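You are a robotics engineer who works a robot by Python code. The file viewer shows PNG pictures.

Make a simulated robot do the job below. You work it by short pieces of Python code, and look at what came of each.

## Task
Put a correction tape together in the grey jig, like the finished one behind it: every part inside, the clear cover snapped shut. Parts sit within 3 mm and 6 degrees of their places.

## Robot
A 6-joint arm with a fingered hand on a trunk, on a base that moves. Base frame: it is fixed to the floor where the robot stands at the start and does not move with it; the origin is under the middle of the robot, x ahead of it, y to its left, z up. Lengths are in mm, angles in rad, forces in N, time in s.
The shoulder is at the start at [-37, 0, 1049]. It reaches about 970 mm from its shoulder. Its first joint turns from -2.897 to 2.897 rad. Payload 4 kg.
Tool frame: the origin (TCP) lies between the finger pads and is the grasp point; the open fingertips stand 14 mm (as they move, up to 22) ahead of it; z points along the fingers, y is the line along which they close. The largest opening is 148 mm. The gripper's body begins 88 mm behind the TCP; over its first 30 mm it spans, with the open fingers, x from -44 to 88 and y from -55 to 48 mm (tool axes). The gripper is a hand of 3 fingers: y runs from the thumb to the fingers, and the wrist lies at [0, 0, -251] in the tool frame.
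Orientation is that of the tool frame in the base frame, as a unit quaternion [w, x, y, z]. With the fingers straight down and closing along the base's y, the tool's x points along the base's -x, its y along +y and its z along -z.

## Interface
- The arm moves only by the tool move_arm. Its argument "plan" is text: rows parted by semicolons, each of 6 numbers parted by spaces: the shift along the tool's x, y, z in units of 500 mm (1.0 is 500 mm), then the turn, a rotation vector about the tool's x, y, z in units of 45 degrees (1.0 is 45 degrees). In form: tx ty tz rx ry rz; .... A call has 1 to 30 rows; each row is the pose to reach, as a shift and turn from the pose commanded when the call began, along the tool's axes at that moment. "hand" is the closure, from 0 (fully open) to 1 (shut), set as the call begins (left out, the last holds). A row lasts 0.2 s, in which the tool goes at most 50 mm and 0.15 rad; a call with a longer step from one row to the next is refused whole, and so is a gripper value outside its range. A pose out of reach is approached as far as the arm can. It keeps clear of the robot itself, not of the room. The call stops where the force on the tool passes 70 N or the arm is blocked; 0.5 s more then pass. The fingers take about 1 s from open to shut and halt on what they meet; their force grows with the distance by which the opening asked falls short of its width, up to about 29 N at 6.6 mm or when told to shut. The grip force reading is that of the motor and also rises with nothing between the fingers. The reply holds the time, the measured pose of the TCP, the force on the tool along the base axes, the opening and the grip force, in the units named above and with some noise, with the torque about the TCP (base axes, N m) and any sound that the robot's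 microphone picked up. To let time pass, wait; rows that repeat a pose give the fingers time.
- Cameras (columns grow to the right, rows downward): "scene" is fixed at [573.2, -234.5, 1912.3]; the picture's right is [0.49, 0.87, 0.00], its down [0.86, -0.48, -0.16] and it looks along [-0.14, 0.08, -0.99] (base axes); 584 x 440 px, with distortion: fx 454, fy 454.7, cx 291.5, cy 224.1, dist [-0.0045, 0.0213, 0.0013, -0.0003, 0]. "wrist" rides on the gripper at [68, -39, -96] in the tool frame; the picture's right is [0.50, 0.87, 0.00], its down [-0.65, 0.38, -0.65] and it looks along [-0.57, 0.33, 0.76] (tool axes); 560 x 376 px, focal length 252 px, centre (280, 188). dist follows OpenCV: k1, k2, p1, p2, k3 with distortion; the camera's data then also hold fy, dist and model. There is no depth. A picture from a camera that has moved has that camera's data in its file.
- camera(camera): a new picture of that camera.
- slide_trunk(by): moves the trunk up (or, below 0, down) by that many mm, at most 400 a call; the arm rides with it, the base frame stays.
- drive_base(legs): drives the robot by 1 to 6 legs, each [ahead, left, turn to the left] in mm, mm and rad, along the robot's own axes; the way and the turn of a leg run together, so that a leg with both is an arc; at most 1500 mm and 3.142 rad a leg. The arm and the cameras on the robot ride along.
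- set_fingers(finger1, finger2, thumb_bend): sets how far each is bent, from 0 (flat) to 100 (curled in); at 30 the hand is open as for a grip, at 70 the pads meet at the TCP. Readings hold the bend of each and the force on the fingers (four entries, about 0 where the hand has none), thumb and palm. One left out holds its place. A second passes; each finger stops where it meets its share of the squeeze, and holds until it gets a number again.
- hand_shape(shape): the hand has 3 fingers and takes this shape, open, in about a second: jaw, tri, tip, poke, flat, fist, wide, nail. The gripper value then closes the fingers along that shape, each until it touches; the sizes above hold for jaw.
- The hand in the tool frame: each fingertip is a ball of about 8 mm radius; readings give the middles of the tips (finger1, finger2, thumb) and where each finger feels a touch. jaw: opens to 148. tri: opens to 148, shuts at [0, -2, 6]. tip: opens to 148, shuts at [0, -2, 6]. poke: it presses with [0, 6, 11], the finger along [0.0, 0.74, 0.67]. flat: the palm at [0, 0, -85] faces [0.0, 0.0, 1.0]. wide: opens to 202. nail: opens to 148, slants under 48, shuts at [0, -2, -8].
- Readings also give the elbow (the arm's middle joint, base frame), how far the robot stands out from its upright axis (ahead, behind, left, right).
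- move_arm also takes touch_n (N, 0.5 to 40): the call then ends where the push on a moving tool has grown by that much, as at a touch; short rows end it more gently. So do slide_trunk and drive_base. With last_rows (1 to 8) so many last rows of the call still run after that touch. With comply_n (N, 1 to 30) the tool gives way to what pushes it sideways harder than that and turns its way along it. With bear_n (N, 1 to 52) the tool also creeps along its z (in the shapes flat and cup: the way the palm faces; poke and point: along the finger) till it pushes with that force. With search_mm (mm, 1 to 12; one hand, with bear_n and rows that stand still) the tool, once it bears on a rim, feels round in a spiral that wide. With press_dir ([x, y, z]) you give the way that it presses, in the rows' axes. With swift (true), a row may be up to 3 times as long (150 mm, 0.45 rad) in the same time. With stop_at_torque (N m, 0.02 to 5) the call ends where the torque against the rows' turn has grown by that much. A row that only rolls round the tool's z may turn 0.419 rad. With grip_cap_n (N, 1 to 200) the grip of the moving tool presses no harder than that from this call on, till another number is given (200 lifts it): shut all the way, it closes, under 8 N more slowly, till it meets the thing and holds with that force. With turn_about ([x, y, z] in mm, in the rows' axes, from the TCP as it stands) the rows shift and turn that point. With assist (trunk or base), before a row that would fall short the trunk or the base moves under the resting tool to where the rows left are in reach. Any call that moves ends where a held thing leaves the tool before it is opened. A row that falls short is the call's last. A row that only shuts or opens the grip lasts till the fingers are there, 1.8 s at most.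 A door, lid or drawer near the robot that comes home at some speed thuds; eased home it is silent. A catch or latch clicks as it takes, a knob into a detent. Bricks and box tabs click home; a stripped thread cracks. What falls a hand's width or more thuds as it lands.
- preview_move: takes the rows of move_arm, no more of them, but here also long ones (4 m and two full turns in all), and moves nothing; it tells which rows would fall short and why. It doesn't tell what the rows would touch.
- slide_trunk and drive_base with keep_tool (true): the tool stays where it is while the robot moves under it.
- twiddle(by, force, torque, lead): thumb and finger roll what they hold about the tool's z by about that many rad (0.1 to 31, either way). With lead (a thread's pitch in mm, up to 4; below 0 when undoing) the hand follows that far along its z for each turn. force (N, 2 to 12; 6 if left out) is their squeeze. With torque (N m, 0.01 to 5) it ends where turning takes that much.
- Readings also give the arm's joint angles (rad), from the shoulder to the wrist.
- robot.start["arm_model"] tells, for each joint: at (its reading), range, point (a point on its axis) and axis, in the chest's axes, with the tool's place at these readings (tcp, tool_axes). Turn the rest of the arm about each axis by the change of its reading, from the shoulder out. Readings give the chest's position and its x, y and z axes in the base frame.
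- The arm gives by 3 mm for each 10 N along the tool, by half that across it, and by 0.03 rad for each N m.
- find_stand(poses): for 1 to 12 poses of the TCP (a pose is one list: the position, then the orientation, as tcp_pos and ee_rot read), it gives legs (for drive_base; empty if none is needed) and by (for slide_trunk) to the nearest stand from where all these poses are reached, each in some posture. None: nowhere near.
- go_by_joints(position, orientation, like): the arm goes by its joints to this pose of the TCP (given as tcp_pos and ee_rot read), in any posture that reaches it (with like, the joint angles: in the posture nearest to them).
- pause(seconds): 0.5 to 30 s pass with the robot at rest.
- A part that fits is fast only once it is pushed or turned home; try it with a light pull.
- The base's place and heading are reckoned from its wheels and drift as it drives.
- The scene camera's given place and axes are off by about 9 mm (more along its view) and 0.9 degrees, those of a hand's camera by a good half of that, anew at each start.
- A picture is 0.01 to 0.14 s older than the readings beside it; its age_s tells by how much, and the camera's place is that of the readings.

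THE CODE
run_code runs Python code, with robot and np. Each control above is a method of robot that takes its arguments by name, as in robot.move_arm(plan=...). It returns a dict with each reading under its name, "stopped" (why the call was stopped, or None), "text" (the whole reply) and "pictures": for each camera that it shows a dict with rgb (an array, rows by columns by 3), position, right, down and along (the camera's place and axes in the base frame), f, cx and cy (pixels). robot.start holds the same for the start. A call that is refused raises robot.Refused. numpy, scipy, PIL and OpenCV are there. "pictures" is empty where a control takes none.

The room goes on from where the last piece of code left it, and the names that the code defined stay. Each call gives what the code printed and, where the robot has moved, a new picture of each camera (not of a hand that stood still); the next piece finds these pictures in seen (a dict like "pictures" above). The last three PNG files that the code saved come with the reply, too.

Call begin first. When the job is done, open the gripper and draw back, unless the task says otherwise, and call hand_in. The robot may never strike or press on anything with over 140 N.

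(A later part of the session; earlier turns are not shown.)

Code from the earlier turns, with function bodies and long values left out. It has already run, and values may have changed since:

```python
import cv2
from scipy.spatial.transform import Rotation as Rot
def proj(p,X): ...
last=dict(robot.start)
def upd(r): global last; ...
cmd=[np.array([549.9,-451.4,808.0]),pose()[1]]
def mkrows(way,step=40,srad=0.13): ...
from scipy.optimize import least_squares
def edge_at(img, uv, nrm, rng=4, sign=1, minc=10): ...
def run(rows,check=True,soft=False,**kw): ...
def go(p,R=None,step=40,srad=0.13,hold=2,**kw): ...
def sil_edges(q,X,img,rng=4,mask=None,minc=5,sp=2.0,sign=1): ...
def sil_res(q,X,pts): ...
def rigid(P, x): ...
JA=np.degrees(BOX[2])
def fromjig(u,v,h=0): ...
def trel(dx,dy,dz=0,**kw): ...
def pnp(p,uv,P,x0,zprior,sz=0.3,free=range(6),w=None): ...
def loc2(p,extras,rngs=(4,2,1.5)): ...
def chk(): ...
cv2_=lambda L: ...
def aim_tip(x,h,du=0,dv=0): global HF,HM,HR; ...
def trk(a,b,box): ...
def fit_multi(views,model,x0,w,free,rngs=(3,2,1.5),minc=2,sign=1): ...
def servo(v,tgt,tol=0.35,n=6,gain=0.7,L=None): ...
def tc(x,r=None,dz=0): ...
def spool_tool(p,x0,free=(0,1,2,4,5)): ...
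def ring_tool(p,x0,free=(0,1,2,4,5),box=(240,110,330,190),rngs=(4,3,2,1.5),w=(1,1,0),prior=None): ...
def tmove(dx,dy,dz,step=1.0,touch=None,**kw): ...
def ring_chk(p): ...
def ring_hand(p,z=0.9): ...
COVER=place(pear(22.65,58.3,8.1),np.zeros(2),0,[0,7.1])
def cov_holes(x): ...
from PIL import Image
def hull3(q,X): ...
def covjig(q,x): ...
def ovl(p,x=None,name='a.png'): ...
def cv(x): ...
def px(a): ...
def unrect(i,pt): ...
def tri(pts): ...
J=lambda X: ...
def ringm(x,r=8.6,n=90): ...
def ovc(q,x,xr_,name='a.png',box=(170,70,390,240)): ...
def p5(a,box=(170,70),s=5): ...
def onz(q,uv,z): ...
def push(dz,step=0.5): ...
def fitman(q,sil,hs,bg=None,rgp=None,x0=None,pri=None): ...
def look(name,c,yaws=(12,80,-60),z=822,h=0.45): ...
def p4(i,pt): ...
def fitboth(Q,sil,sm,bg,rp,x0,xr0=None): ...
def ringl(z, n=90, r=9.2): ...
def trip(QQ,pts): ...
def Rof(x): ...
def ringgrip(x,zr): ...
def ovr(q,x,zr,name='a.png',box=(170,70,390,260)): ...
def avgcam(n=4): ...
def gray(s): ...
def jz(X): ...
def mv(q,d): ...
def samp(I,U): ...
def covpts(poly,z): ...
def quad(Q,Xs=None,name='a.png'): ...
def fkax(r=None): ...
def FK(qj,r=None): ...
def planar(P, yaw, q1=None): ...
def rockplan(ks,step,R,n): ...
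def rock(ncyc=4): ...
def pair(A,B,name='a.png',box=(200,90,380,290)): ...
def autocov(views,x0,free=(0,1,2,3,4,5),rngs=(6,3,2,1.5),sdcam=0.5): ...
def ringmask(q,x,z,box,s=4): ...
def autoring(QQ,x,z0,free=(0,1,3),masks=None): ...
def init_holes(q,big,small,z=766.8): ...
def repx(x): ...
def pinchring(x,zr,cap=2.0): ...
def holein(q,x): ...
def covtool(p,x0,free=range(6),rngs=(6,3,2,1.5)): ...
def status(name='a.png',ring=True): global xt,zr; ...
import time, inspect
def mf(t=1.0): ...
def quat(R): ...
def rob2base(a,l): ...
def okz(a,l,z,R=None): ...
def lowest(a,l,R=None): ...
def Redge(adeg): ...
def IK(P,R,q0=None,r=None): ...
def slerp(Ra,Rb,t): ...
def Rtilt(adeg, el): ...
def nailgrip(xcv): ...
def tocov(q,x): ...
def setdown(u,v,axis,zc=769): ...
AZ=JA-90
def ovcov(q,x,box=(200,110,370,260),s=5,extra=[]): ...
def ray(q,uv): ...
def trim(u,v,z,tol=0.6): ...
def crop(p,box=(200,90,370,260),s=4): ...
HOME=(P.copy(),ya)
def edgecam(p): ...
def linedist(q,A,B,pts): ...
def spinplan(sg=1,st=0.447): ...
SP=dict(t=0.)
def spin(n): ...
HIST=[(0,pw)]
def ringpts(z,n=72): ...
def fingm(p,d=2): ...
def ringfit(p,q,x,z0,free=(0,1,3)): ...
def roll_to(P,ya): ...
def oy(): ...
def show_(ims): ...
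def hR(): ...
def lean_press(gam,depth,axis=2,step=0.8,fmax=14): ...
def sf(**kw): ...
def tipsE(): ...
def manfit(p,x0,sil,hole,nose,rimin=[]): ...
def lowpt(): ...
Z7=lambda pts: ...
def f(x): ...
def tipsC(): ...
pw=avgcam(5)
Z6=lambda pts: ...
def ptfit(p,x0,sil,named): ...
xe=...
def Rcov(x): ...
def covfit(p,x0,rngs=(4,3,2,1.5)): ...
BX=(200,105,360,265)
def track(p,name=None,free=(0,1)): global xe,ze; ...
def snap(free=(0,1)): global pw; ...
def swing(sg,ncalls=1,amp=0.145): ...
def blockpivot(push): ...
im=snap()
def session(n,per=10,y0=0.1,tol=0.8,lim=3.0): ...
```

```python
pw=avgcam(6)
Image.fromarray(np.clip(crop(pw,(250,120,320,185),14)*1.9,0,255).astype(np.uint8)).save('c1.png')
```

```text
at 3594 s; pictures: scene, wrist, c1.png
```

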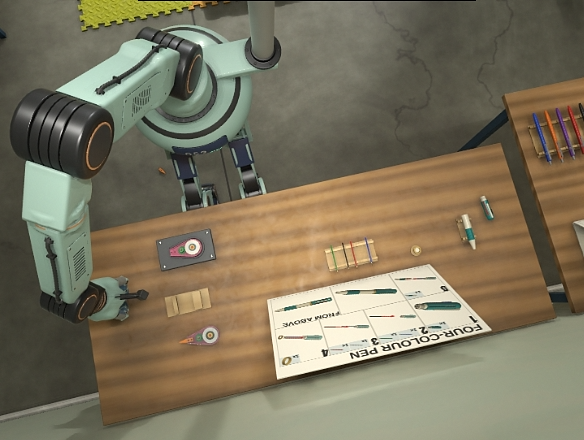

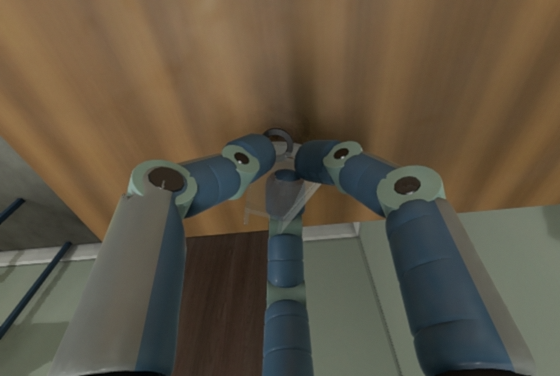

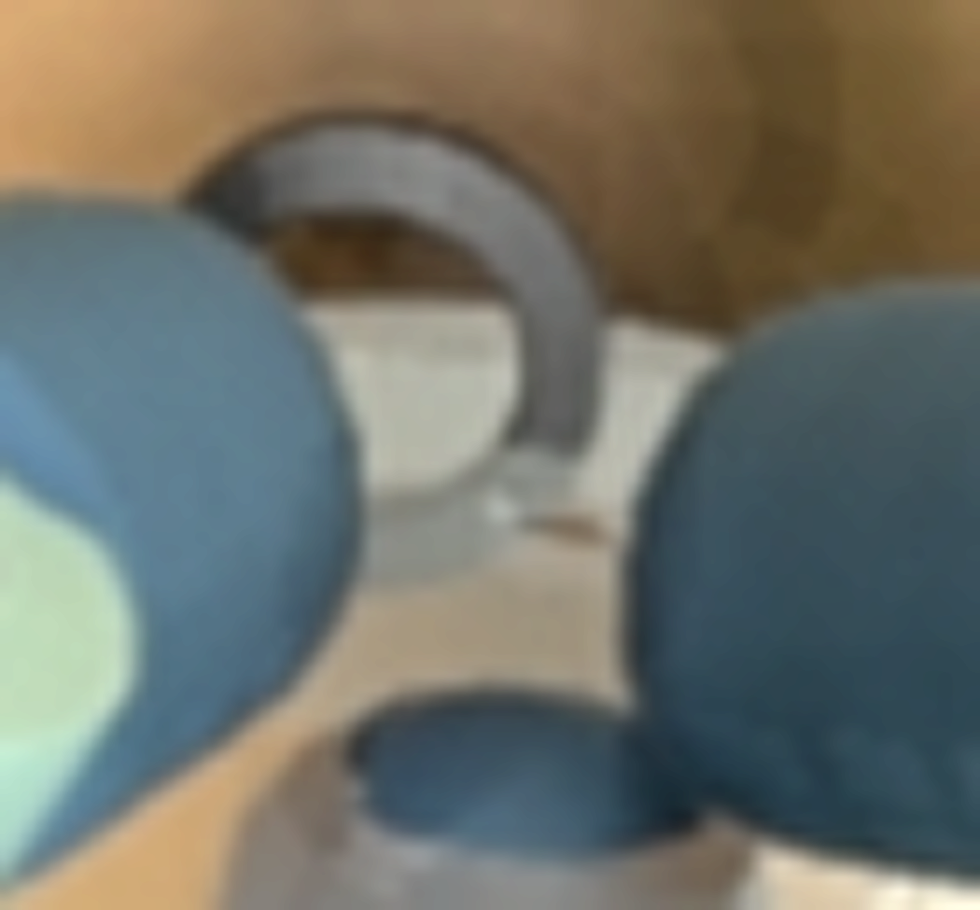

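```python
Z14=lambda pts:np.array(pts,float)/14+[250-0.46,120-0.46]
q=edgecam(pw); U=Z14([(200,195),(280,135),(365,110),(450,128),(530,185),(590,270),(605,350),(590,440),(450,578),(380,590)])
def f(y): return np.r_[sil_res(q,rigid(ringpts(np.r_[y[:2],9.8,y[2],0])[:,2:].reshape(-1,3),xe),U),(y[2]-0.63)/0.2]
s=least_squares(f,[4,12,0.63]); print(s.x,np.degrees(s.x[2]),s.fun.round(1)); ze=np.r_[s.x[:2],9.8,s.x[2],0]
print('right crossing',onz(tocov(q,xe),Z14([(545,450)]),7.1).round(1),'hole',onz(tocov(q,xe),Z14([(560,527)]),6.3).round(1))
def ringfit(p,q,x,z0,free=(0,1)):
    z=np.array(z0,float); free=list(free); im=p['rgbf']; S=100*(im[...,0]-im[...,2])/(im.sum(2)+10); Lg=np.log(im[...,0]+5)*30; M=fingm(p,1); G_=Lg+S
    mdl=lambda z:rigid(ringpts(z)[:,2:].reshape(-1,3),x)
    for rng in (3,2,1.5):
        E=sil_edges(q,mdl(z),G_,rng,M,1.0,1.0,1)
        def f(y):
            zz=z.copy(); zz[free]=y; return np.r_[sil_res(q,mdl(zz),E)/.4,(zz[3]-z0[3])/0.05]
        s=least_squares(f,z[free],loss='cauchy'); z[free]=s.x
    return z,len(E)
print(ringfit(pw,q,xe,ze))
xs,zs=xe.copy(),ze.copy(); t_=SP['t']
for t,p in HIST[-1:-13:-1]:
    SP['t']=t; im=track(p)
SP['t']=t_; xe,ze=xs,zs; show_([snap()])
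```

```text
[ 4.65 10.92  0.43] 24.617823050682926 [ 0.1  0.5  0.9  0.3 -0.2 -0.  -0.1  0.3  0.8  0.4 -1. ]
right crossing [[5.5 2.9 7.1]] hole [[-0.2  1.   6.3]]
(array([ 6.34, 11.15,  9.8 ,  0.43,  0.  ]), 56)
t 1362 origin [15.4 -0.8 -5.4] beta 14.7 e 9.0 roll 7.3 (54, [13, 0], 11, 0.07) pinch [-25.8  -1.8]| ring [ 6.4 11.2] az 25 cost 55
t 1302 origin [13.9 -0.1 -4.6] beta 14.2 e 9.1 roll 7.6 (63, [15, 0], 10, 0.13) pinch [-24.  -2.]| ring [ 6.2 10.5] az 25 cost 64
t 1242 origin [13.7 -0.5 -4.9] beta 14.4 e 9.3 roll 7.3 (65, [14, 0], 10, 0.09) pinch [-24.   -1.6]| ring [ 7.1 10.8] az 25 cost 61
t 1182 origin [13.2 -0.7 -4.8] beta 14.4 e 9.0 roll 7.5 (67, [13, 0], 9, 0.09) pinch [-23.5  -1.3]| ring [ 7.1 10.6] az 25 cost 62
t 1122 origin [12.  -0.7 -4.3] beta 14.0 e 9.4 roll 7.2 (72, [10, 0], 9, 0.15) pinch [-22.4  -1. ]| ring [ 7.4 10.2] az 25 cost 68
t 1062 origin [12.1 -1.1 -4.7] beta 14.5 e 8.9 roll 7.6 (77, [9, 0], 9, 0.09) pinch [-22.6  -0.7]| ring [ 7.6 10.6] az 25 cost 67
t 1002 origin [11.4 -1.1 -4.5] beta 14.4 e 9.0 roll 7.5 (84, [10, 0], 9, 0.07) pinch [-21.9  -0.5]| ring [ 7.7 10.5] az 25 cost 70
t 942 origin [10.4  0.5 -4.1] beta 14.4 e 9.1 roll 7.8 (62, [15, 0], 11, 0.08) pinch [-20.5  -1.9]| ring [ 7.8 11.1] az 25 cost 67
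t 882 origin [ 9.4  1.7 -3.5] beta 14.3 e 9.0 roll 8.3 (64, [15, 0], 12, 0.1) pinch [-19.1  -2.8]| ring [ 7.5 11.1] az 25 cost 64
t 822 origin [ 9.6  0.9 -4.2] beta 14.5 e 8.6 roll 8.3 (70, [14, 0], 11, 0.07) pinch [-19.6  -2. ]| ring [ 8.  11.3] az 25 cost 65
t 762 origin [ 8.5  0.4 -3.7] beta 14.0 e 9.0 roll 8.1 (73, [15, 0], 10, 0.08) pinch [-18.6  -1.3]| ring [ 8.7 11. ] az 25 cost 67
t 702 origin [ 8.1  1.1 -3.3] beta 13.8 e 9.2 roll 8.0 (72, [15, 0], 10, 0.07) pinch [-18.   -1.8]| ring [ 8.9 11.4] az 25 cost 64
t 1362 origin [14.9 -0.6 -5. ] beta 14.4 e 9.2 roll 7.3 (59, [14, 0], 11, 0.08) pinch [-25.2  -1.8]| ring [ 6.4 10.9] az 25 cost 55
at 3595 s; pictures: scene, wrist, s3.png
```

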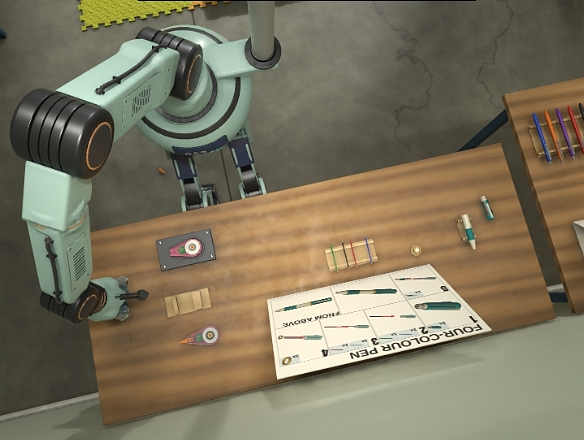

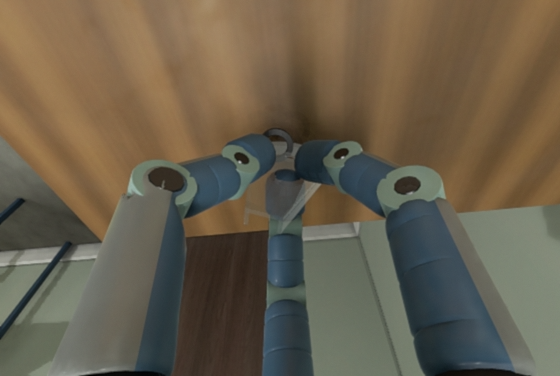

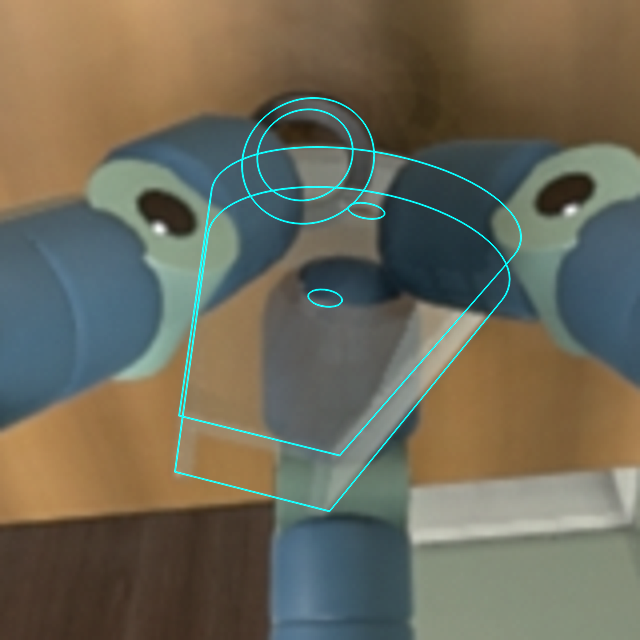

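```python
def zoom(p): return np.clip(crop(p,(255,120,315,190),10)*1.9,0,255).astype(np.uint8)
def session(n,per=10,y0=-1.0,tol=0.8,lim=3.0):
    b0=xe[3]; p0=pw
    for k in range(n):
        d=y0-oy()[1]
        if abs(d)>tol: swing(np.sign(d),max(1,min(4,int(round(abs(d)/0.6)))))
        o0=oy().copy(); ok=spin(per)
        if not ok: roll_to(HOME[0],HOME[1])
        im=snap()
        if not ok or np.abs(oy()-o0)[:2].max()>lim or abs(xe[3]-b0)>0.1 or last['finger forces'][1]<1.2: print('moved in hand'); break
    print(last['finger forces'],last['fingertips'],tipsC()[:,2],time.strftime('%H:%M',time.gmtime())); show_([zoom(p0),zoom(pw),cv2.resize(im,(700,700))])
session(5)
```

```text
t 1422 origin [16.4 -0.7 -5.9] beta 15.0 e 8.9 roll 7.5 (50, [11, 0], 10, 0.06) pinch [-26.8  -2.1]| ring [ 6.2 11.4] az 25 cost 54
t 1482 origin [17.1 -0.5 -5.9] beta 15.1 e 8.7 roll 7.4 (48, [13, 0], 13, 0.07) pinch [-27.4  -2.6]| ring [ 6.  11.5] az 25 cost 54
t 1542 origin [17.8 -0.1 -5.9] beta 15.3 e 8.5 roll 7.8 (41, [12, 0], 13, 0.06) pinch [-28.   -3.1]| ring [ 5.5 11.4] az 25 cost 54
Traceback (most recent call last):
  File "code241", line 12, in <module>
    session(5)
    ~~~~~~~^^^
  File "code241", line 6, in session
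    if abs(d)>tol: swing(np.sign(d),max(1,min(4,int(round(abs(d)/0.6)))))
                   ~~~~~^^^^^^^^^^^^^^^^^^^^^^^^^^^^^^^^^^^^^^^^^^^^^^^^^
  File "code235", line 34, in swing
    assert cmd[0][2]+500*min(-r[2] for r in rows)+lowpt()[2]>774
           ^^^^^^^^^^^^^^^^^^^^^^^^^^^^^^^^^^^^^^^^^^^^^^^^^^^^^
AssertionError
at 3792 s; pictures: scene, wrist
```

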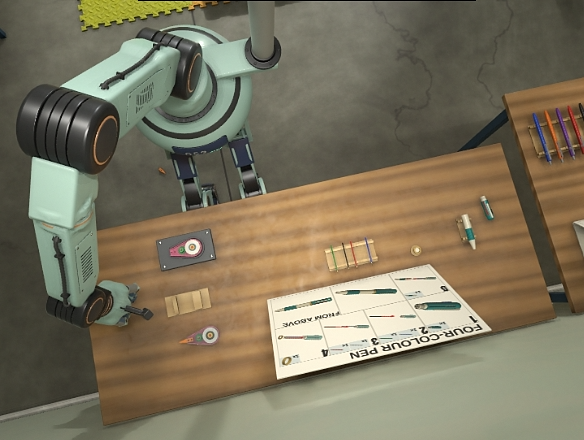

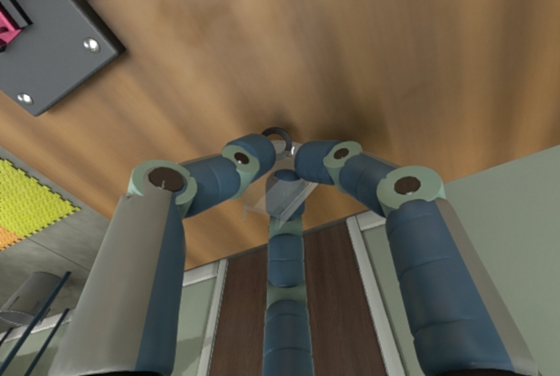

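```python
def sethome(): HOME[0][2]=round(771-lowpt()[2])
sethome(); print(HOME); roll_to(cmd[0],HOME[1]); go(HOME[0],HOME[1],step=10,soft=True); im=snap()
H=dict(HIST); show_([zoom(H[t]) for t in (942,1362,1542)])
```

```text
(array([ 368.1 , -587.61,  825.  ]), np.float64(-54.7529900385439))
t 1542 origin [16.3  0.2 -4.7] beta 14.4 e 9.0 roll 7.9 (69, [12, 0], 13, 0.08) pinch [-26.3  -3. ]| ring [ 4.7 10.5] az 25 cost 66
at 3795 s; pictures: scene, wrist, s4.png
```

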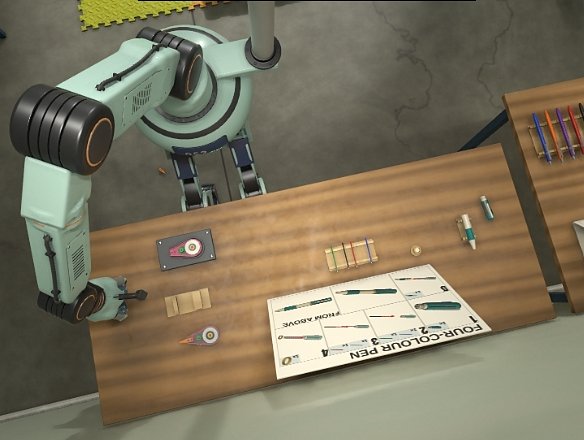

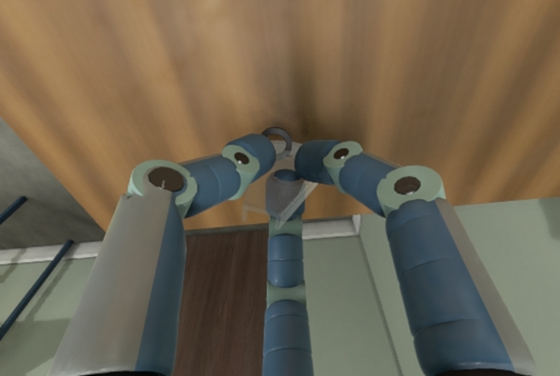

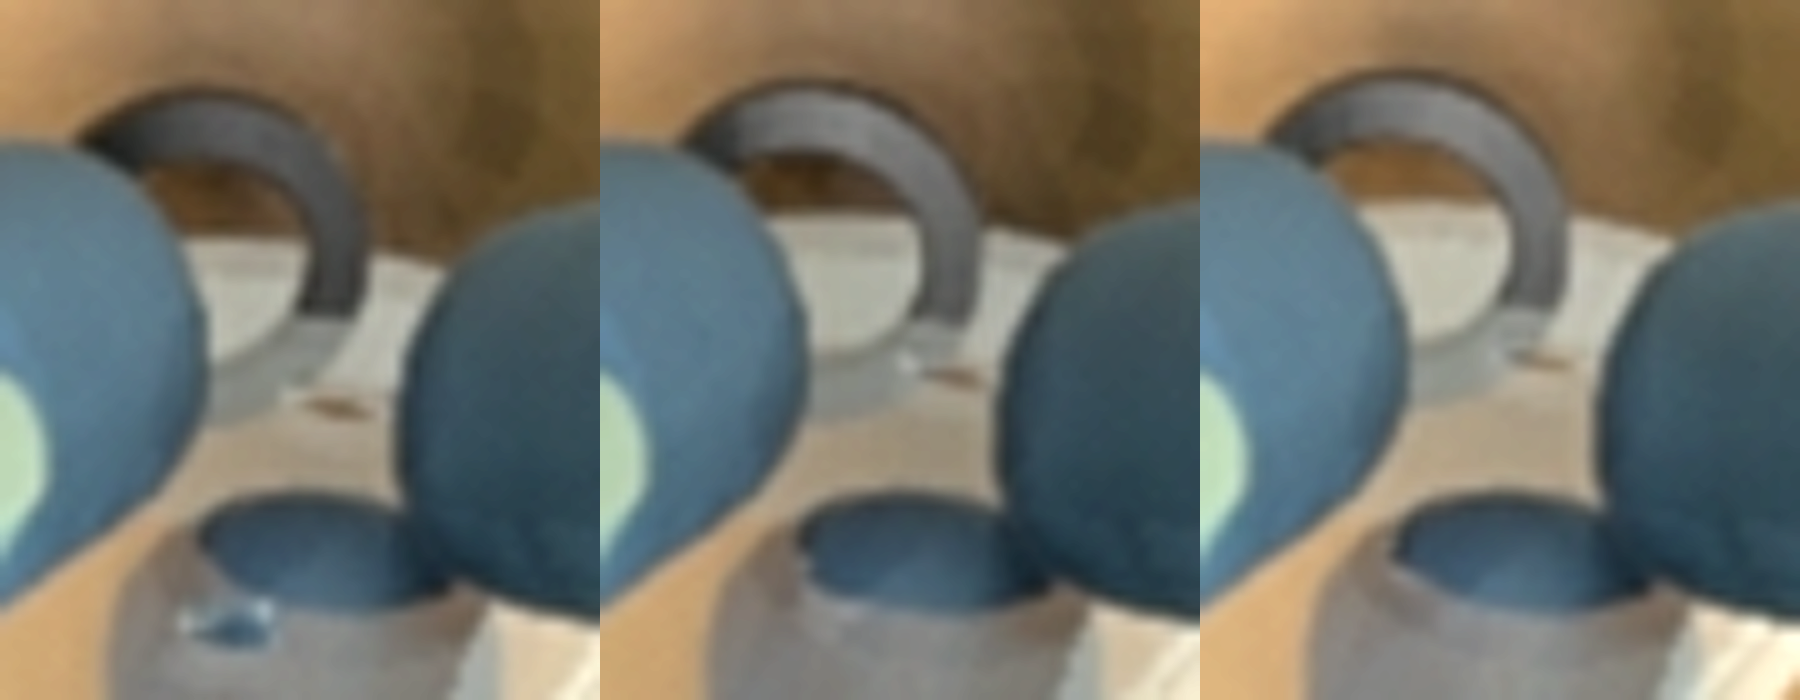

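```python
C0=np.array([573.2,-234.5,1912.3]); tgt=np.array([330,-470,760.]); d=(tgt-C0)/np.linalg.norm(tgt-C0); Pc=C0+d*290; print(Pc,J(Pc[None]))
path=[(np.r_[HOME[0][:2],900],Rtilt(AZ,90)),(np.array([420,-500,1000.]),Rtilt(AZ,70)),(np.array([470,-400,1150.]),Rtilt(AZ,45)),(np.array([490,-320,1350.]),Rtilt(AZ,20)),(Pc-[25,0,0],Rtilt(AZ,-8))]
q=np.array(last['joint angles']); q[6]=1.4
for P,R in path:
    q,e=IK(P,R,q); _,_,_,pts=FK(q); print(q.round(2),round(e,3),'elbow',pts[3].round(0),'wrist',pts[5].round(0))
```

```text
[ 514.48 -291.37 1634.06] [[ 141.  -144.2 1634.1]]
[0.56 0.36 0.   1.8  0.13 0.83 1.46] 0.0 elbow [ 197. -364. 1355.] wrist [ 368. -588. 1151.]
[0.44 0.   0.   2.05 0.37 0.64 1.41] 0.0 elbow [ 123. -266. 1411.] wrist [ 338. -475. 1236.]
[ 0.18 -0.37  0.    2.16  0.37  0.43  1.65] 0.0 elbow [   5. -193. 1424.] wrist [ 300. -349. 1327.]
[-0.23 -0.58  0.    2.   -0.64  0.39  2.74] 0.0 elbow [ -81. -228. 1409.] wrist [ 265. -252. 1436.]
[-0.53 -0.47  0.    1.44 -1.17  0.55  3.02] 0.0 elbow [ -39. -271. 1416.] wrist [ 252. -219. 1599.]
at 3795 s; pictures: none, as the robot has not moved
```

```python
for hd in (-10,-4,4):
    path=[(np.r_[HOME[0][:2],900],Rtilt(AZ,90)),(np.array([420,-500,1000.]),Rtilt(AZ,70)),(np.array([470,-400,1150.]),Rtilt(AZ,45)),(np.array([490,-320,1350.]),Rtilt(hd,20)),(Pc-[25,0,0],Rtilt(hd,-8))]
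    q=np.array(last['joint angles']); q[6]=1.4; o=[]
    for P,R in path: q,e=IK(P,R,q); o.append(q[4:].round(2).tolist())
    print(hd,o)
```

```text
-10 [[0.13, 0.83, 1.46], [0.37, 0.64, 1.41], [0.37, 0.43, 1.65], [0.17, 0.32, 1.9], [-0.54, 0.34, 2.53]]
-4 [[0.13, 0.83, 1.46], [0.37, 0.64, 1.41], [0.37, 0.43, 1.65], [0.76, 0.44, 1.29], [0.45, 0.33, 1.67]]
4 [[0.13, 0.83, 1.46], [0.37, 0.64, 1.41], [0.37, 0.43, 1.65], [1.1, 0.68, 0.91], [1.17, 0.59, 1.12]]
at 3795 s; pictures: none, as the robot has not moved
```

```python
path=[(np.r_[HOME[0][:2],900],Rtilt(AZ,90)),(np.array([420,-500,1000.]),Rtilt(AZ,70)),(np.array([470,-400,1150.]),Rtilt(AZ,45)),(np.array([490,-320,1350.]),Rtilt(-4,20)),(Pc-[25,0,0],Rtilt(0,-8))]
roll_to(HOME[0],-137)
for P,R in path:
    r=go(P,R,step=20,srad=0.05); print(r['tcp_pos'],r['finger forces'],r['joint angles'])
def scene(n=6):
    upd(robot.pause(seconds=0.6)); ps=[robot.camera(camera='scene')['pictures']['scene'] for i in range(n)]; p=dict(ps[-1]); p['rgbf']=np.mean([a['rgb'].astype(np.float32) for a in ps],0); p['rgb']=p['rgbf'].round().astype(np.uint8); return p
ps=scene(); c=proj(ps,(cmd[0]+cmd[1][:,2]*20)[None])[0].astype(int); print(c)
Image.fromarray(crop(ps,(c[0]-70,c[1]-70,c[0]+70,c[1]+70),7)).save('c1.png')
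```

```text
[367.8, -587.3, 900.1] [1.1, 1.9, 0.0, 0.0, 0.6, 0.1] [0.562, 0.361, 0.0, 1.801, 0.126, 0.827, 1.461]
[420.0, -498.9, 998.7] [1.1, 1.9, 0.0, 0.1, 0.7, 0.1] [0.442, -0.003, 0.0, 2.058, 0.375, 0.635, 1.401]
[468.5, -398.2, 1151.4] [1.2, 1.9, 0.0, 0.1, 0.7, 0.0] [0.185, -0.384, 0.0, 2.168, 0.38, 0.422, 1.639]
[489.5, -319.1, 1349.0] [1.1, 1.9, 0.1, 0.1, 0.7, 0.0] [0.089, -0.576, 0.0, 2.0, 0.763, 0.442, 1.286]
[488.1, -289.5, 1633.4] [1.2, 1.9, 0.0, 0.0, 0.7, 0.0] [0.054, -0.49, 0.0, 1.447, 0.902, 0.44, 1.3]
[158 249]
at 3810 s; pictures: scene, wrist, c1.png
```

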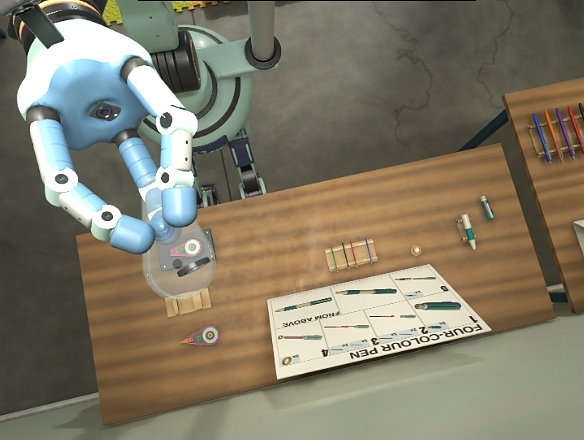

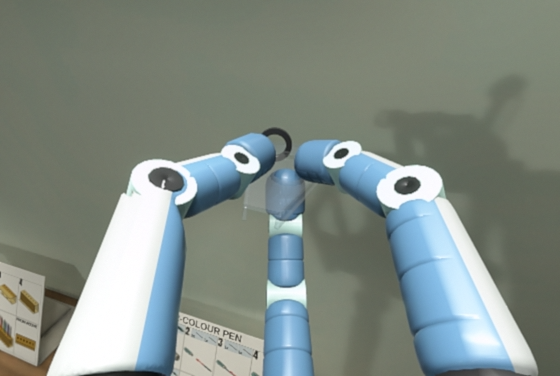

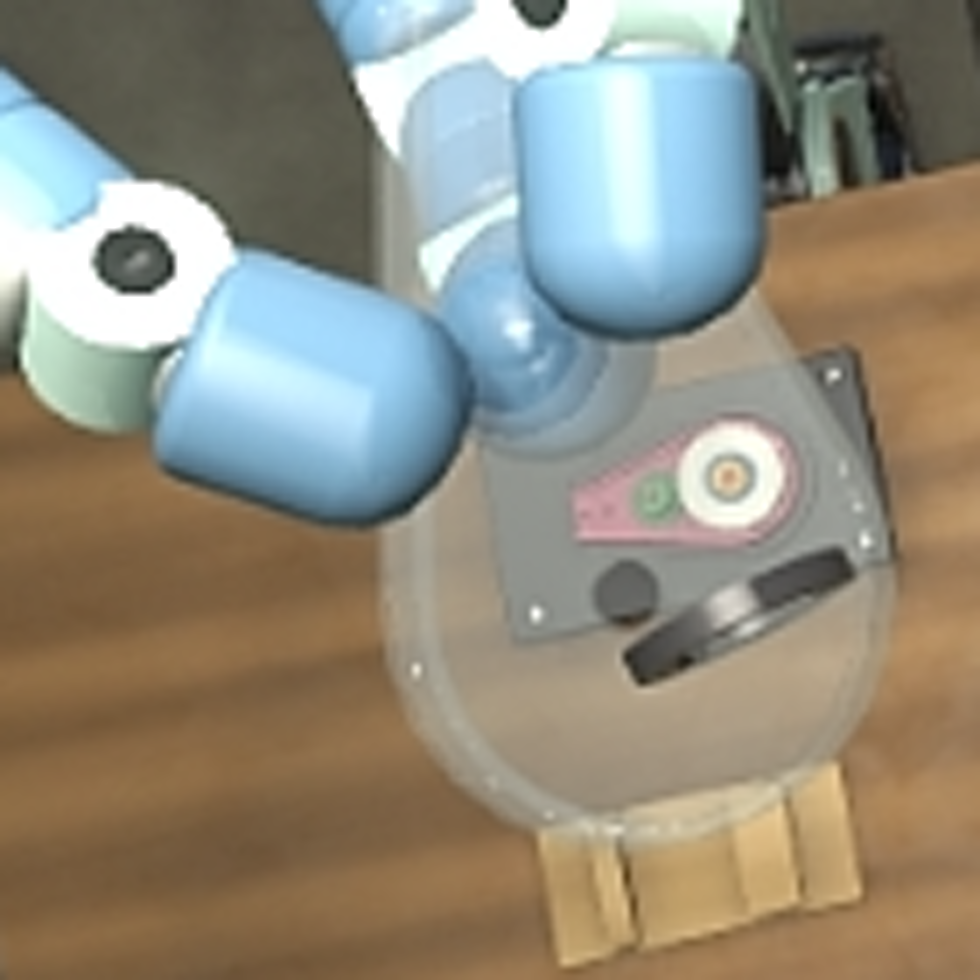

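```python
PS=[ps]
tgt=np.array([420,-130,760.]); d=(tgt-C0)/np.linalg.norm(tgt-C0); Pc2=C0+d*250
# turn so that the plate faces the camera
H=hR(); nrm=H@Rcov(xe)[:,2]; ax=np.cross(nrm,-d); Q=Rot.from_rotvec(ax/np.linalg.norm(ax)*np.arcsin(np.linalg.norm(ax))).as_matrix(); R2=Q@cmd[1]
P2=Pc2-R2[:,2]*22; print(P2,IK(P2,R2)[0].round(2))
go(P2,R2,step=15,srad=0.04); ps=scene(8); PS.append(ps); c=proj(ps,(cmd[0]+cmd[1][:,2]*24)[None])[0].astype(int); print(c)
SB=(c[0]-60,c[1]-65,c[0]+80,c[1]+75); Image.fromarray(crop(ps,SB,7)).save('c1.png')
```

```text
[ 518.4  -212.56 1664.87] [-0.56 -0.32  0.    1.1  -0.41  0.63  2.28]
[299 226]
at 3812 s; pictures: scene, wrist, c1.png
```

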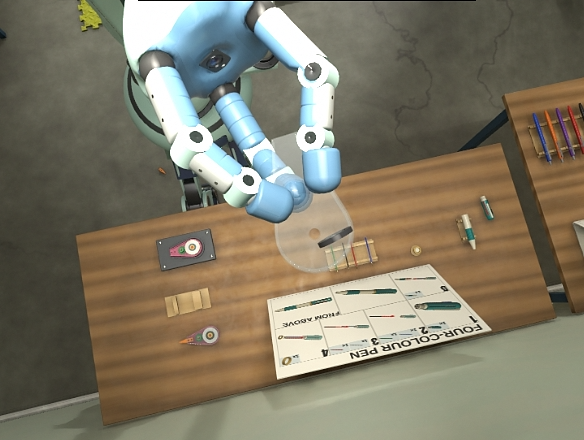

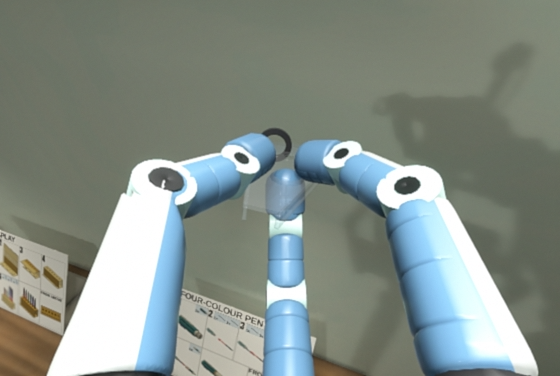

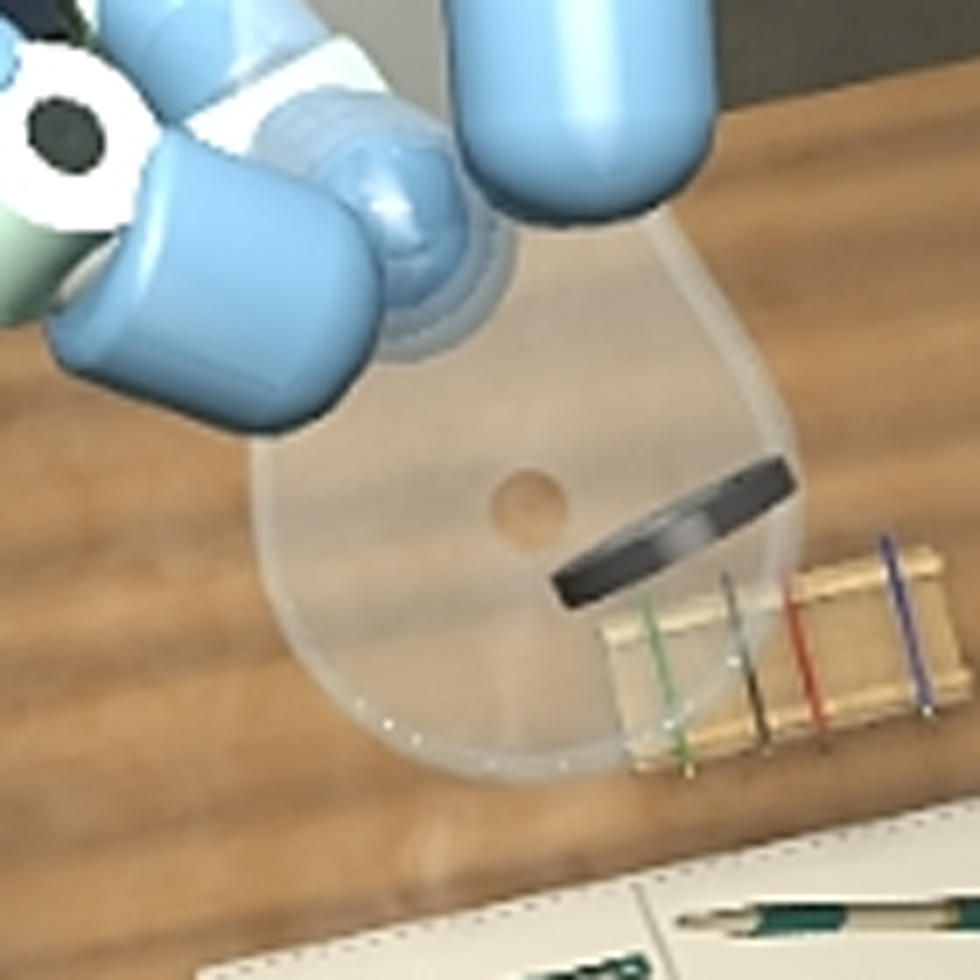

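```python
def comeback():
    for P,R in path[::-1]: r=go(P,R,step=20,srad=0.05,soft=True)
    go(HOME[0],step=15,soft=True); roll_to(HOME[0],HOME[1]); print(last['finger forces'],last['joint angles'])
comeback(); ze=np.r_[5.3,10.9,9.8,np.radians(11.7),0]; snap(free=(0,1))
hs=[h for h in HIST if h[0]>=642][-24:]; print([h[0] for h in hs])
H=dict(HIST); ts=[642,702,762,822,882,942,1002,1062,1122,1182,1242,1302,1362,1422,1482,1542]
ims=[np.clip(crop(H[t],(262,122,304,168),8)*1.9,0,255).astype(np.uint8) for t in ts]
Image.fromarray(np.vstack([np.hstack(ims[i:i+4]) for i in range(0,16,4)])).save('c2.png')
```

```text
[1.1, 1.9, 0.0, 0.1, 0.7, 0.0] [0.548, 0.492, 0.0, 1.834, 0.145, 0.667, 0.003]
t 1542 origin [16.9  0.3 -4.9] beta 14.6 e 8.9 roll 8.3 (68, [14, 0], 12, 0.09) pinch [-26.9  -3.3]| ring [ 4.4 10.5] az 12 cost 68
[642.0, 642.0, 642.0, 642.0, 642.0, 642.0, 702.0, 762.0, 822.0, 882.0, 942.0, 1002.0, 1062.0, 1122.0, 1182.0, 1242.0, 1302.0, 1362.0, 1362.0, 1422.0, 1482.0, 1542.0, 1542.0, 1542.0]
at 3829 s; pictures: scene, wrist, c2.png
```

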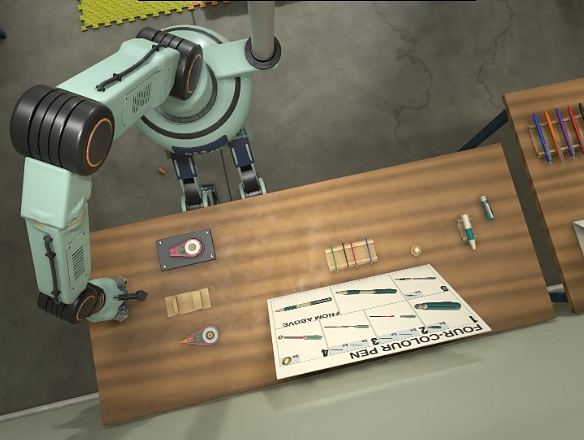

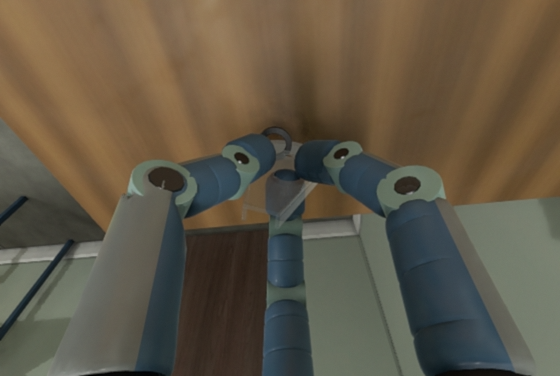

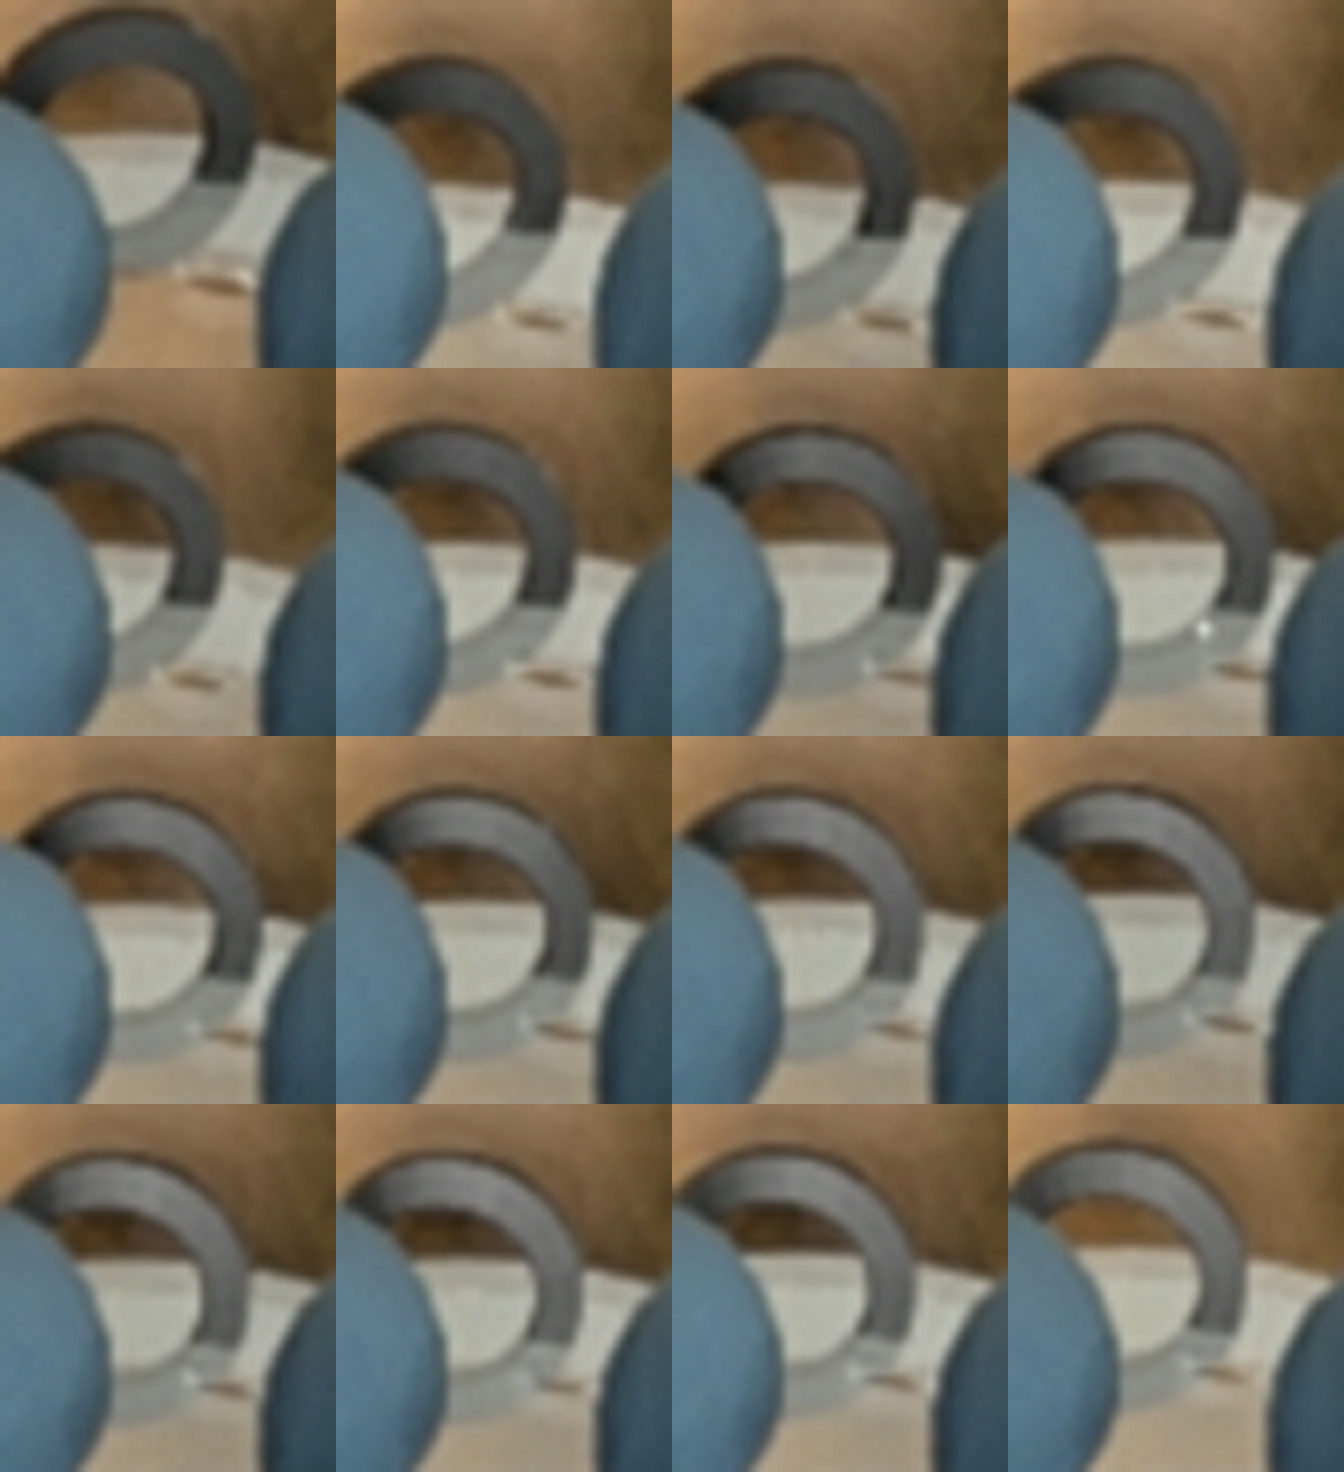

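```python
def crosspt(p,q,x,z):
    # where the ring's near face meets the plate's top, at its inner (right) end
    m=np.array([np.cos(z[3]),np.sin(z[3]),0]); pl=np.array([-m[1],m[0],0]); hc=np.sqrt(8.75**2-(z[2]-7.1)**2)
    return proj(q,rigid((np.r_[z[:2],7.1]-1.35*m-hc*pl)[None],x))[0]
def ringfit(p,q,x,z0,free=(0,1,3)):
    z=np.array(z0,float); free=list(free); im=p['rgbf']; S=100*(im[...,0]-im[...,2])/(im.sum(2)+10); Lg=np.log(im[...,0]+5)*30; M=fingm(p,1); G_=Lg+S
    mdl=lambda z:rigid(ringpts(z)[:,2:].reshape(-1,3),x)
    for rng in (3,2,1.5):
        E=sil_edges(q,mdl(z),G_,rng,M,1.0,1.0,1); c=crosspt(p,q,x,z)
        U=c+np.array([[-1,0],[0,0],[1,0.]]); o=edge_at(Lg,U,np.tile([0,1.],(3,1)),rng+0.5,1,0.8); vy=np.nanmedian(o)+c[1] if (~np.isnan(o)).any() else None
        def f(y):
            zz=z.copy(); zz[free]=y; return np.r_[sil_res(q,mdl(zz),E)/.4,[(crosspt(p,q,x,zz)[1]-vy)/0.4]*12 if vy is not None else [],(zz[3]-z0[3])/0.3]
        s=least_squares(f,z[free],loss='cauchy'); z[free]=s.x
    return z,len(E)+(100 if vy is not None else 0)
def ends(z):
    pl=np.array([-np.sin(z[3]),np.cos(z[3])]); return (z[:2]+8.3*pl).round(1),(z[:2]-8.3*pl).round(1)
xs,zs=xe.copy(),ze.copy(); x=xe.copy(); z=ze.copy()
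for t in ts[::-1]:
    p=H[t]
    if t==642: x=x+[0,0,2.5,0,0,-0.08]
    x,q,inf=covfit(p,x); z,n=ringfit(p,q,x,z); print(t,z[:2].round(1),'az %.0f'%np.degrees(z[3]),ends(z),n)
x=np.array([41,0,-7,np.radians(-3),-0.02,np.radians(-3.3)]); z=np.r_[11.1,11.5,9.8,0.63,0]
for t in (510,450,390,330,270,210,150,90):
    p=[h[1] for h in HIST if h[0]==t][0]; x,q,inf=covfit(p,x); z,n=ringfit(p,q,x,z); print(t,z[:2].round(1),'az %.0f'%np.degrees(z[3]),ends(z),n,np.degrees(x[3:]).round(1))
```

```text
1542 [ 4.6 10.5] az 12 (array([ 2.9, 18.6]), array([6.3, 2.4])) 168
1482 [ 5.5 11. ] az 8 (array([ 4.4, 19.2]), array([6.6, 2.8])) 168
1422 [ 6.  11.2] az 6 (array([ 5.1, 19.5]), array([6.9, 3. ])) 167
1362 [ 6.3 10.7] az 4 (array([ 5.7, 19. ]), array([7. , 2.4])) 168
1302 [ 6.4 10.5] az 7 (array([ 5.4, 18.7]), array([7.5, 2.3])) 167
1242 [ 7.  10.7] az 7 (array([ 5.9, 18.9]), array([8.1, 2.5])) 169
1182 [ 7.1 10.6] az 10 (array([ 5.7, 18.8]), array([8.5, 2.4])) 170
1122 [ 7.4 10.2] az 14 (array([ 5.4, 18.3]), array([9.5, 2.2])) 170
1062 [ 7.5 10.6] az 17 (array([ 5. , 18.5]), array([9.9, 2.6])) 170
1002 [ 7.7 10.5] az 21 (array([ 4.7, 18.2]), array([10.7,  2.7])) 170
942 [ 7.8 11.1] az 27 (array([ 4. , 18.4]), array([11.7,  3.7])) 166
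882 [ 7.5 11. ] az 31 (array([ 3.2, 18.1]), array([11.8,  3.9])) 163
822 [ 8.1 11.1] az 31 (array([ 3.8, 18.2]), array([12.4,  4.1])) 164
762 [ 8.7 10.8] az 33 (array([ 4.2, 17.7]), array([13.3,  3.8])) 164
702 [ 8.7 10.9] az 36 (array([ 3.9, 17.7]), array([13.6,  4.2])) 163
642 [10.2 11. ] az 33 (array([ 5.7, 18. ]), array([14.6,  4. ])) 173
510 [11.6 11.4] az 35 (array([ 6.8, 18.2]), array([16.4,  4.7])) 190 [-2.7 -1.4 -4.2]
450 [11.8 11.4] az 36 (array([ 7. , 18.1]), array([16.7,  4.6])) 190 [-2.8 -1.3 -4.3]
390 [12.3 11.1] az 35 (array([ 7.5, 17.9]), array([17.1,  4.4])) 192 [-2.8 -1.5 -4.4]
330 [12.7 11.1] az 37 (array([ 7.8, 17.8]), array([17.7,  4.5])) 194 [-2.9 -1.6 -4.4]
270 [12.9 11.1] az 37 (array([ 7.9, 17.7]), array([18. ,  4.5])) 194 [-3.1 -1.6 -4.5]
210 [13.3 11. ] az 37 (array([ 8.2, 17.6]), array([18.3,  4.4])) 194 [-3.2 -1.6 -4.5]
150 [13.8 10.8] az 37 (array([ 8.8, 17.4]), array([18.7,  4.1])) 194 [-3.4 -2.  -4.5]
90 [13.9  9.2] az 39 (array([ 8.7, 15.6]), array([19.2,  2.7])) 191 [-3.4 -2.2 -4.6]
at 3829 s; pictures: none, as the robot has not moved
```

```python
def lean2(gam,depth,axis=2):
    H=hR(); Rl=Rot.from_rotvec(H[:,axis]*np.radians(gam)).as_matrix()@cmd[1]
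    Hl=Rl@Redge(0).T; X=np.vstack([rigid(COVER,xe),rigid(ringpts(ze).reshape(-1,3),xe)])@Hl.T; low=X[np.argmin(X[:,2])]
    P=HOME[0].copy(); P[2]=760.4-low[2]
    go(HOME[0]+[0,0,3],Rl,srad=0.08,soft=True); go(P+[0,0,2],Rl,step=4,soft=True)
    for d in np.linspace(0,depth,4)[1:]:
        rows=mkrows([(P-[0,0,d],Rl)],0.8); r=run(rows+rows[-1:]*3,soft=True); print('  ',round(P[2]-d,1),r['tcp_pos'],r['mean force'],r['finger forces'],r['stopped'])
        if r['stopped'] or np.linalg.norm(r['mean force'])>8: break
    go(HOME[0]+[0,0,3],Rl,step=2,soft=True); go(HOME[0]+[0,0,3],HOME[1],srad=0.08,soft=True); go(HOME[0],HOME[1],soft=True)
lean2(-45,6)
xe[3]-=np.radians(8); xe[1]-=4; xe[0]-=1
im=snap(); im=snap(); show_([im,np.clip(crop(pw,BX,4)*1.4,0,255).astype(np.uint8)])
```

```text
800.4 [366.5, -588.1, 800.6] [-0.53, 0.14, 1.25] [1.3, 2.1, 0.0, 0.0, 0.7, 0.0] None
   798.4 [366.0, -586.4, 798.7] [-0.26, 0.21, 1.31] [1.7, 2.5, 0.0, 0.1, 0.8, 0.0] None
   796.4 [367.4, -587.8, 797.4] [-0.54, 0.19, 1.52] [1.7, 2.6, 0.0, 0.1, 0.8, 0.1] None
t 1542 origin [16.2 -0.6 -5.3] beta 20.9 e 9.0 roll 8.0 (40, [3, 0], 13, 0.07) pinch [-25.6  -5. ]| ring [13.2 11. ] az 12 cost 145
t 1542 origin [16.2 -0.5 -5.5] beta 20.8 e 9.3 roll 7.9 (40, [4, 1], 13, 0.07) pinch [-25.6  -5. ]| ring [14.6 11.2] az 12 cost 158
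at 3846 s; pictures: scene, wrist, s5.png
```

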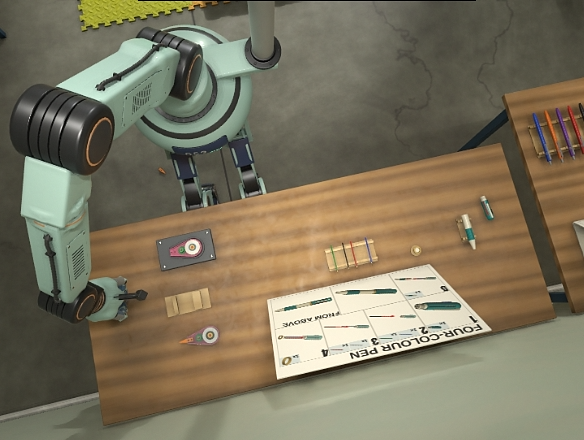

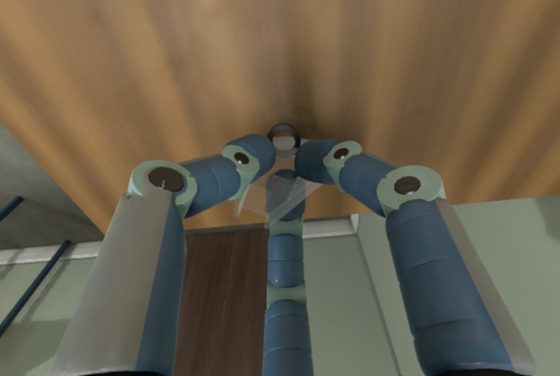

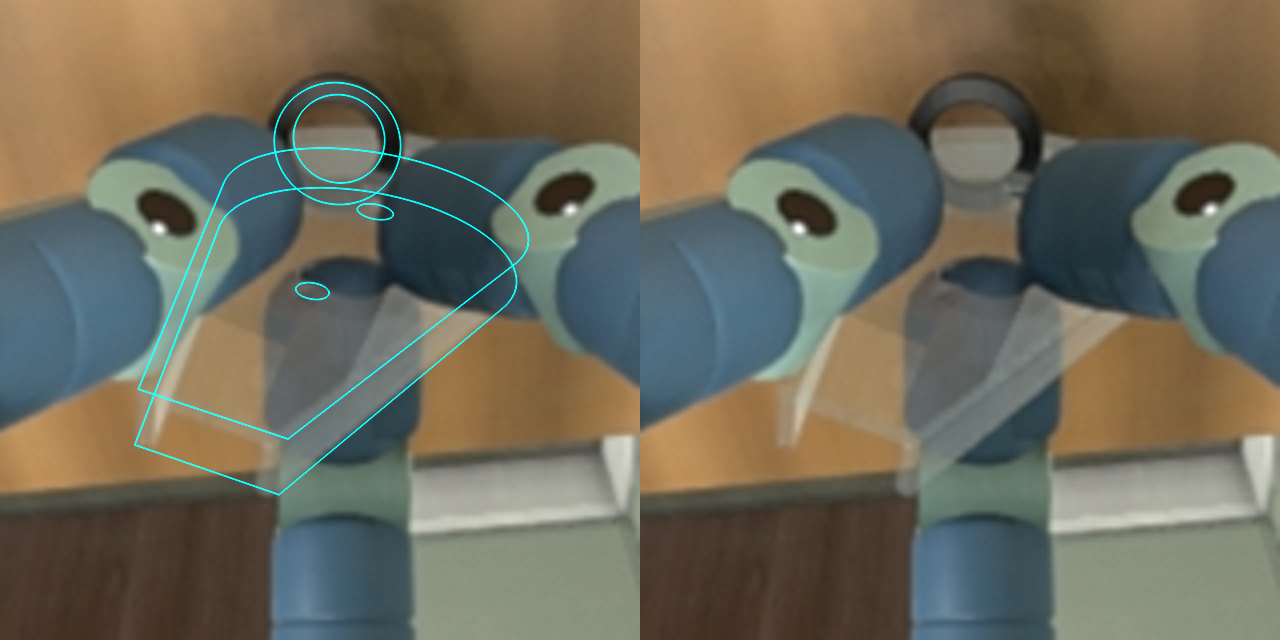

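```python
ze=np.r_[5.3,10.9,9.8,np.radians(11.7),0]
def refit(dx=(0,0,0,0,0,0)):
    global xe
    best=None
    for dt in (-0.08,-0.04,0,0.04,0.08):
        x=xe+np.array(dx,float); piv=np.array([[-28,0,6.5]]); p0=rigid(piv,x)[0]; x[5]+=dt; x[:3]+=p0-rigid(piv,x)[0]
        x,q,inf=covfit(pw,x,rngs=(5,3,2,1.5)); sc=inf[0]+sum(inf[1])+inf[2]-100*inf[3]
        if best is None or sc>best[0]: best=(sc,x)
    xe=best[1]
refit(); im=snap(); show_([im,np.clip(crop(pw,BX,4)*1.4,0,255).astype(np.uint8)])
```

```text
t 1542 origin [15.1 -1.9 -2.3] beta 22.0 e 6.6 roll 7.0 (55, [0, 0], 13, 0.08) pinch [-24.5  -3.8]| ring [ 4.1 10.5] az 12 cost 174
at 3846 s; pictures: scene, wrist, s6.png
```

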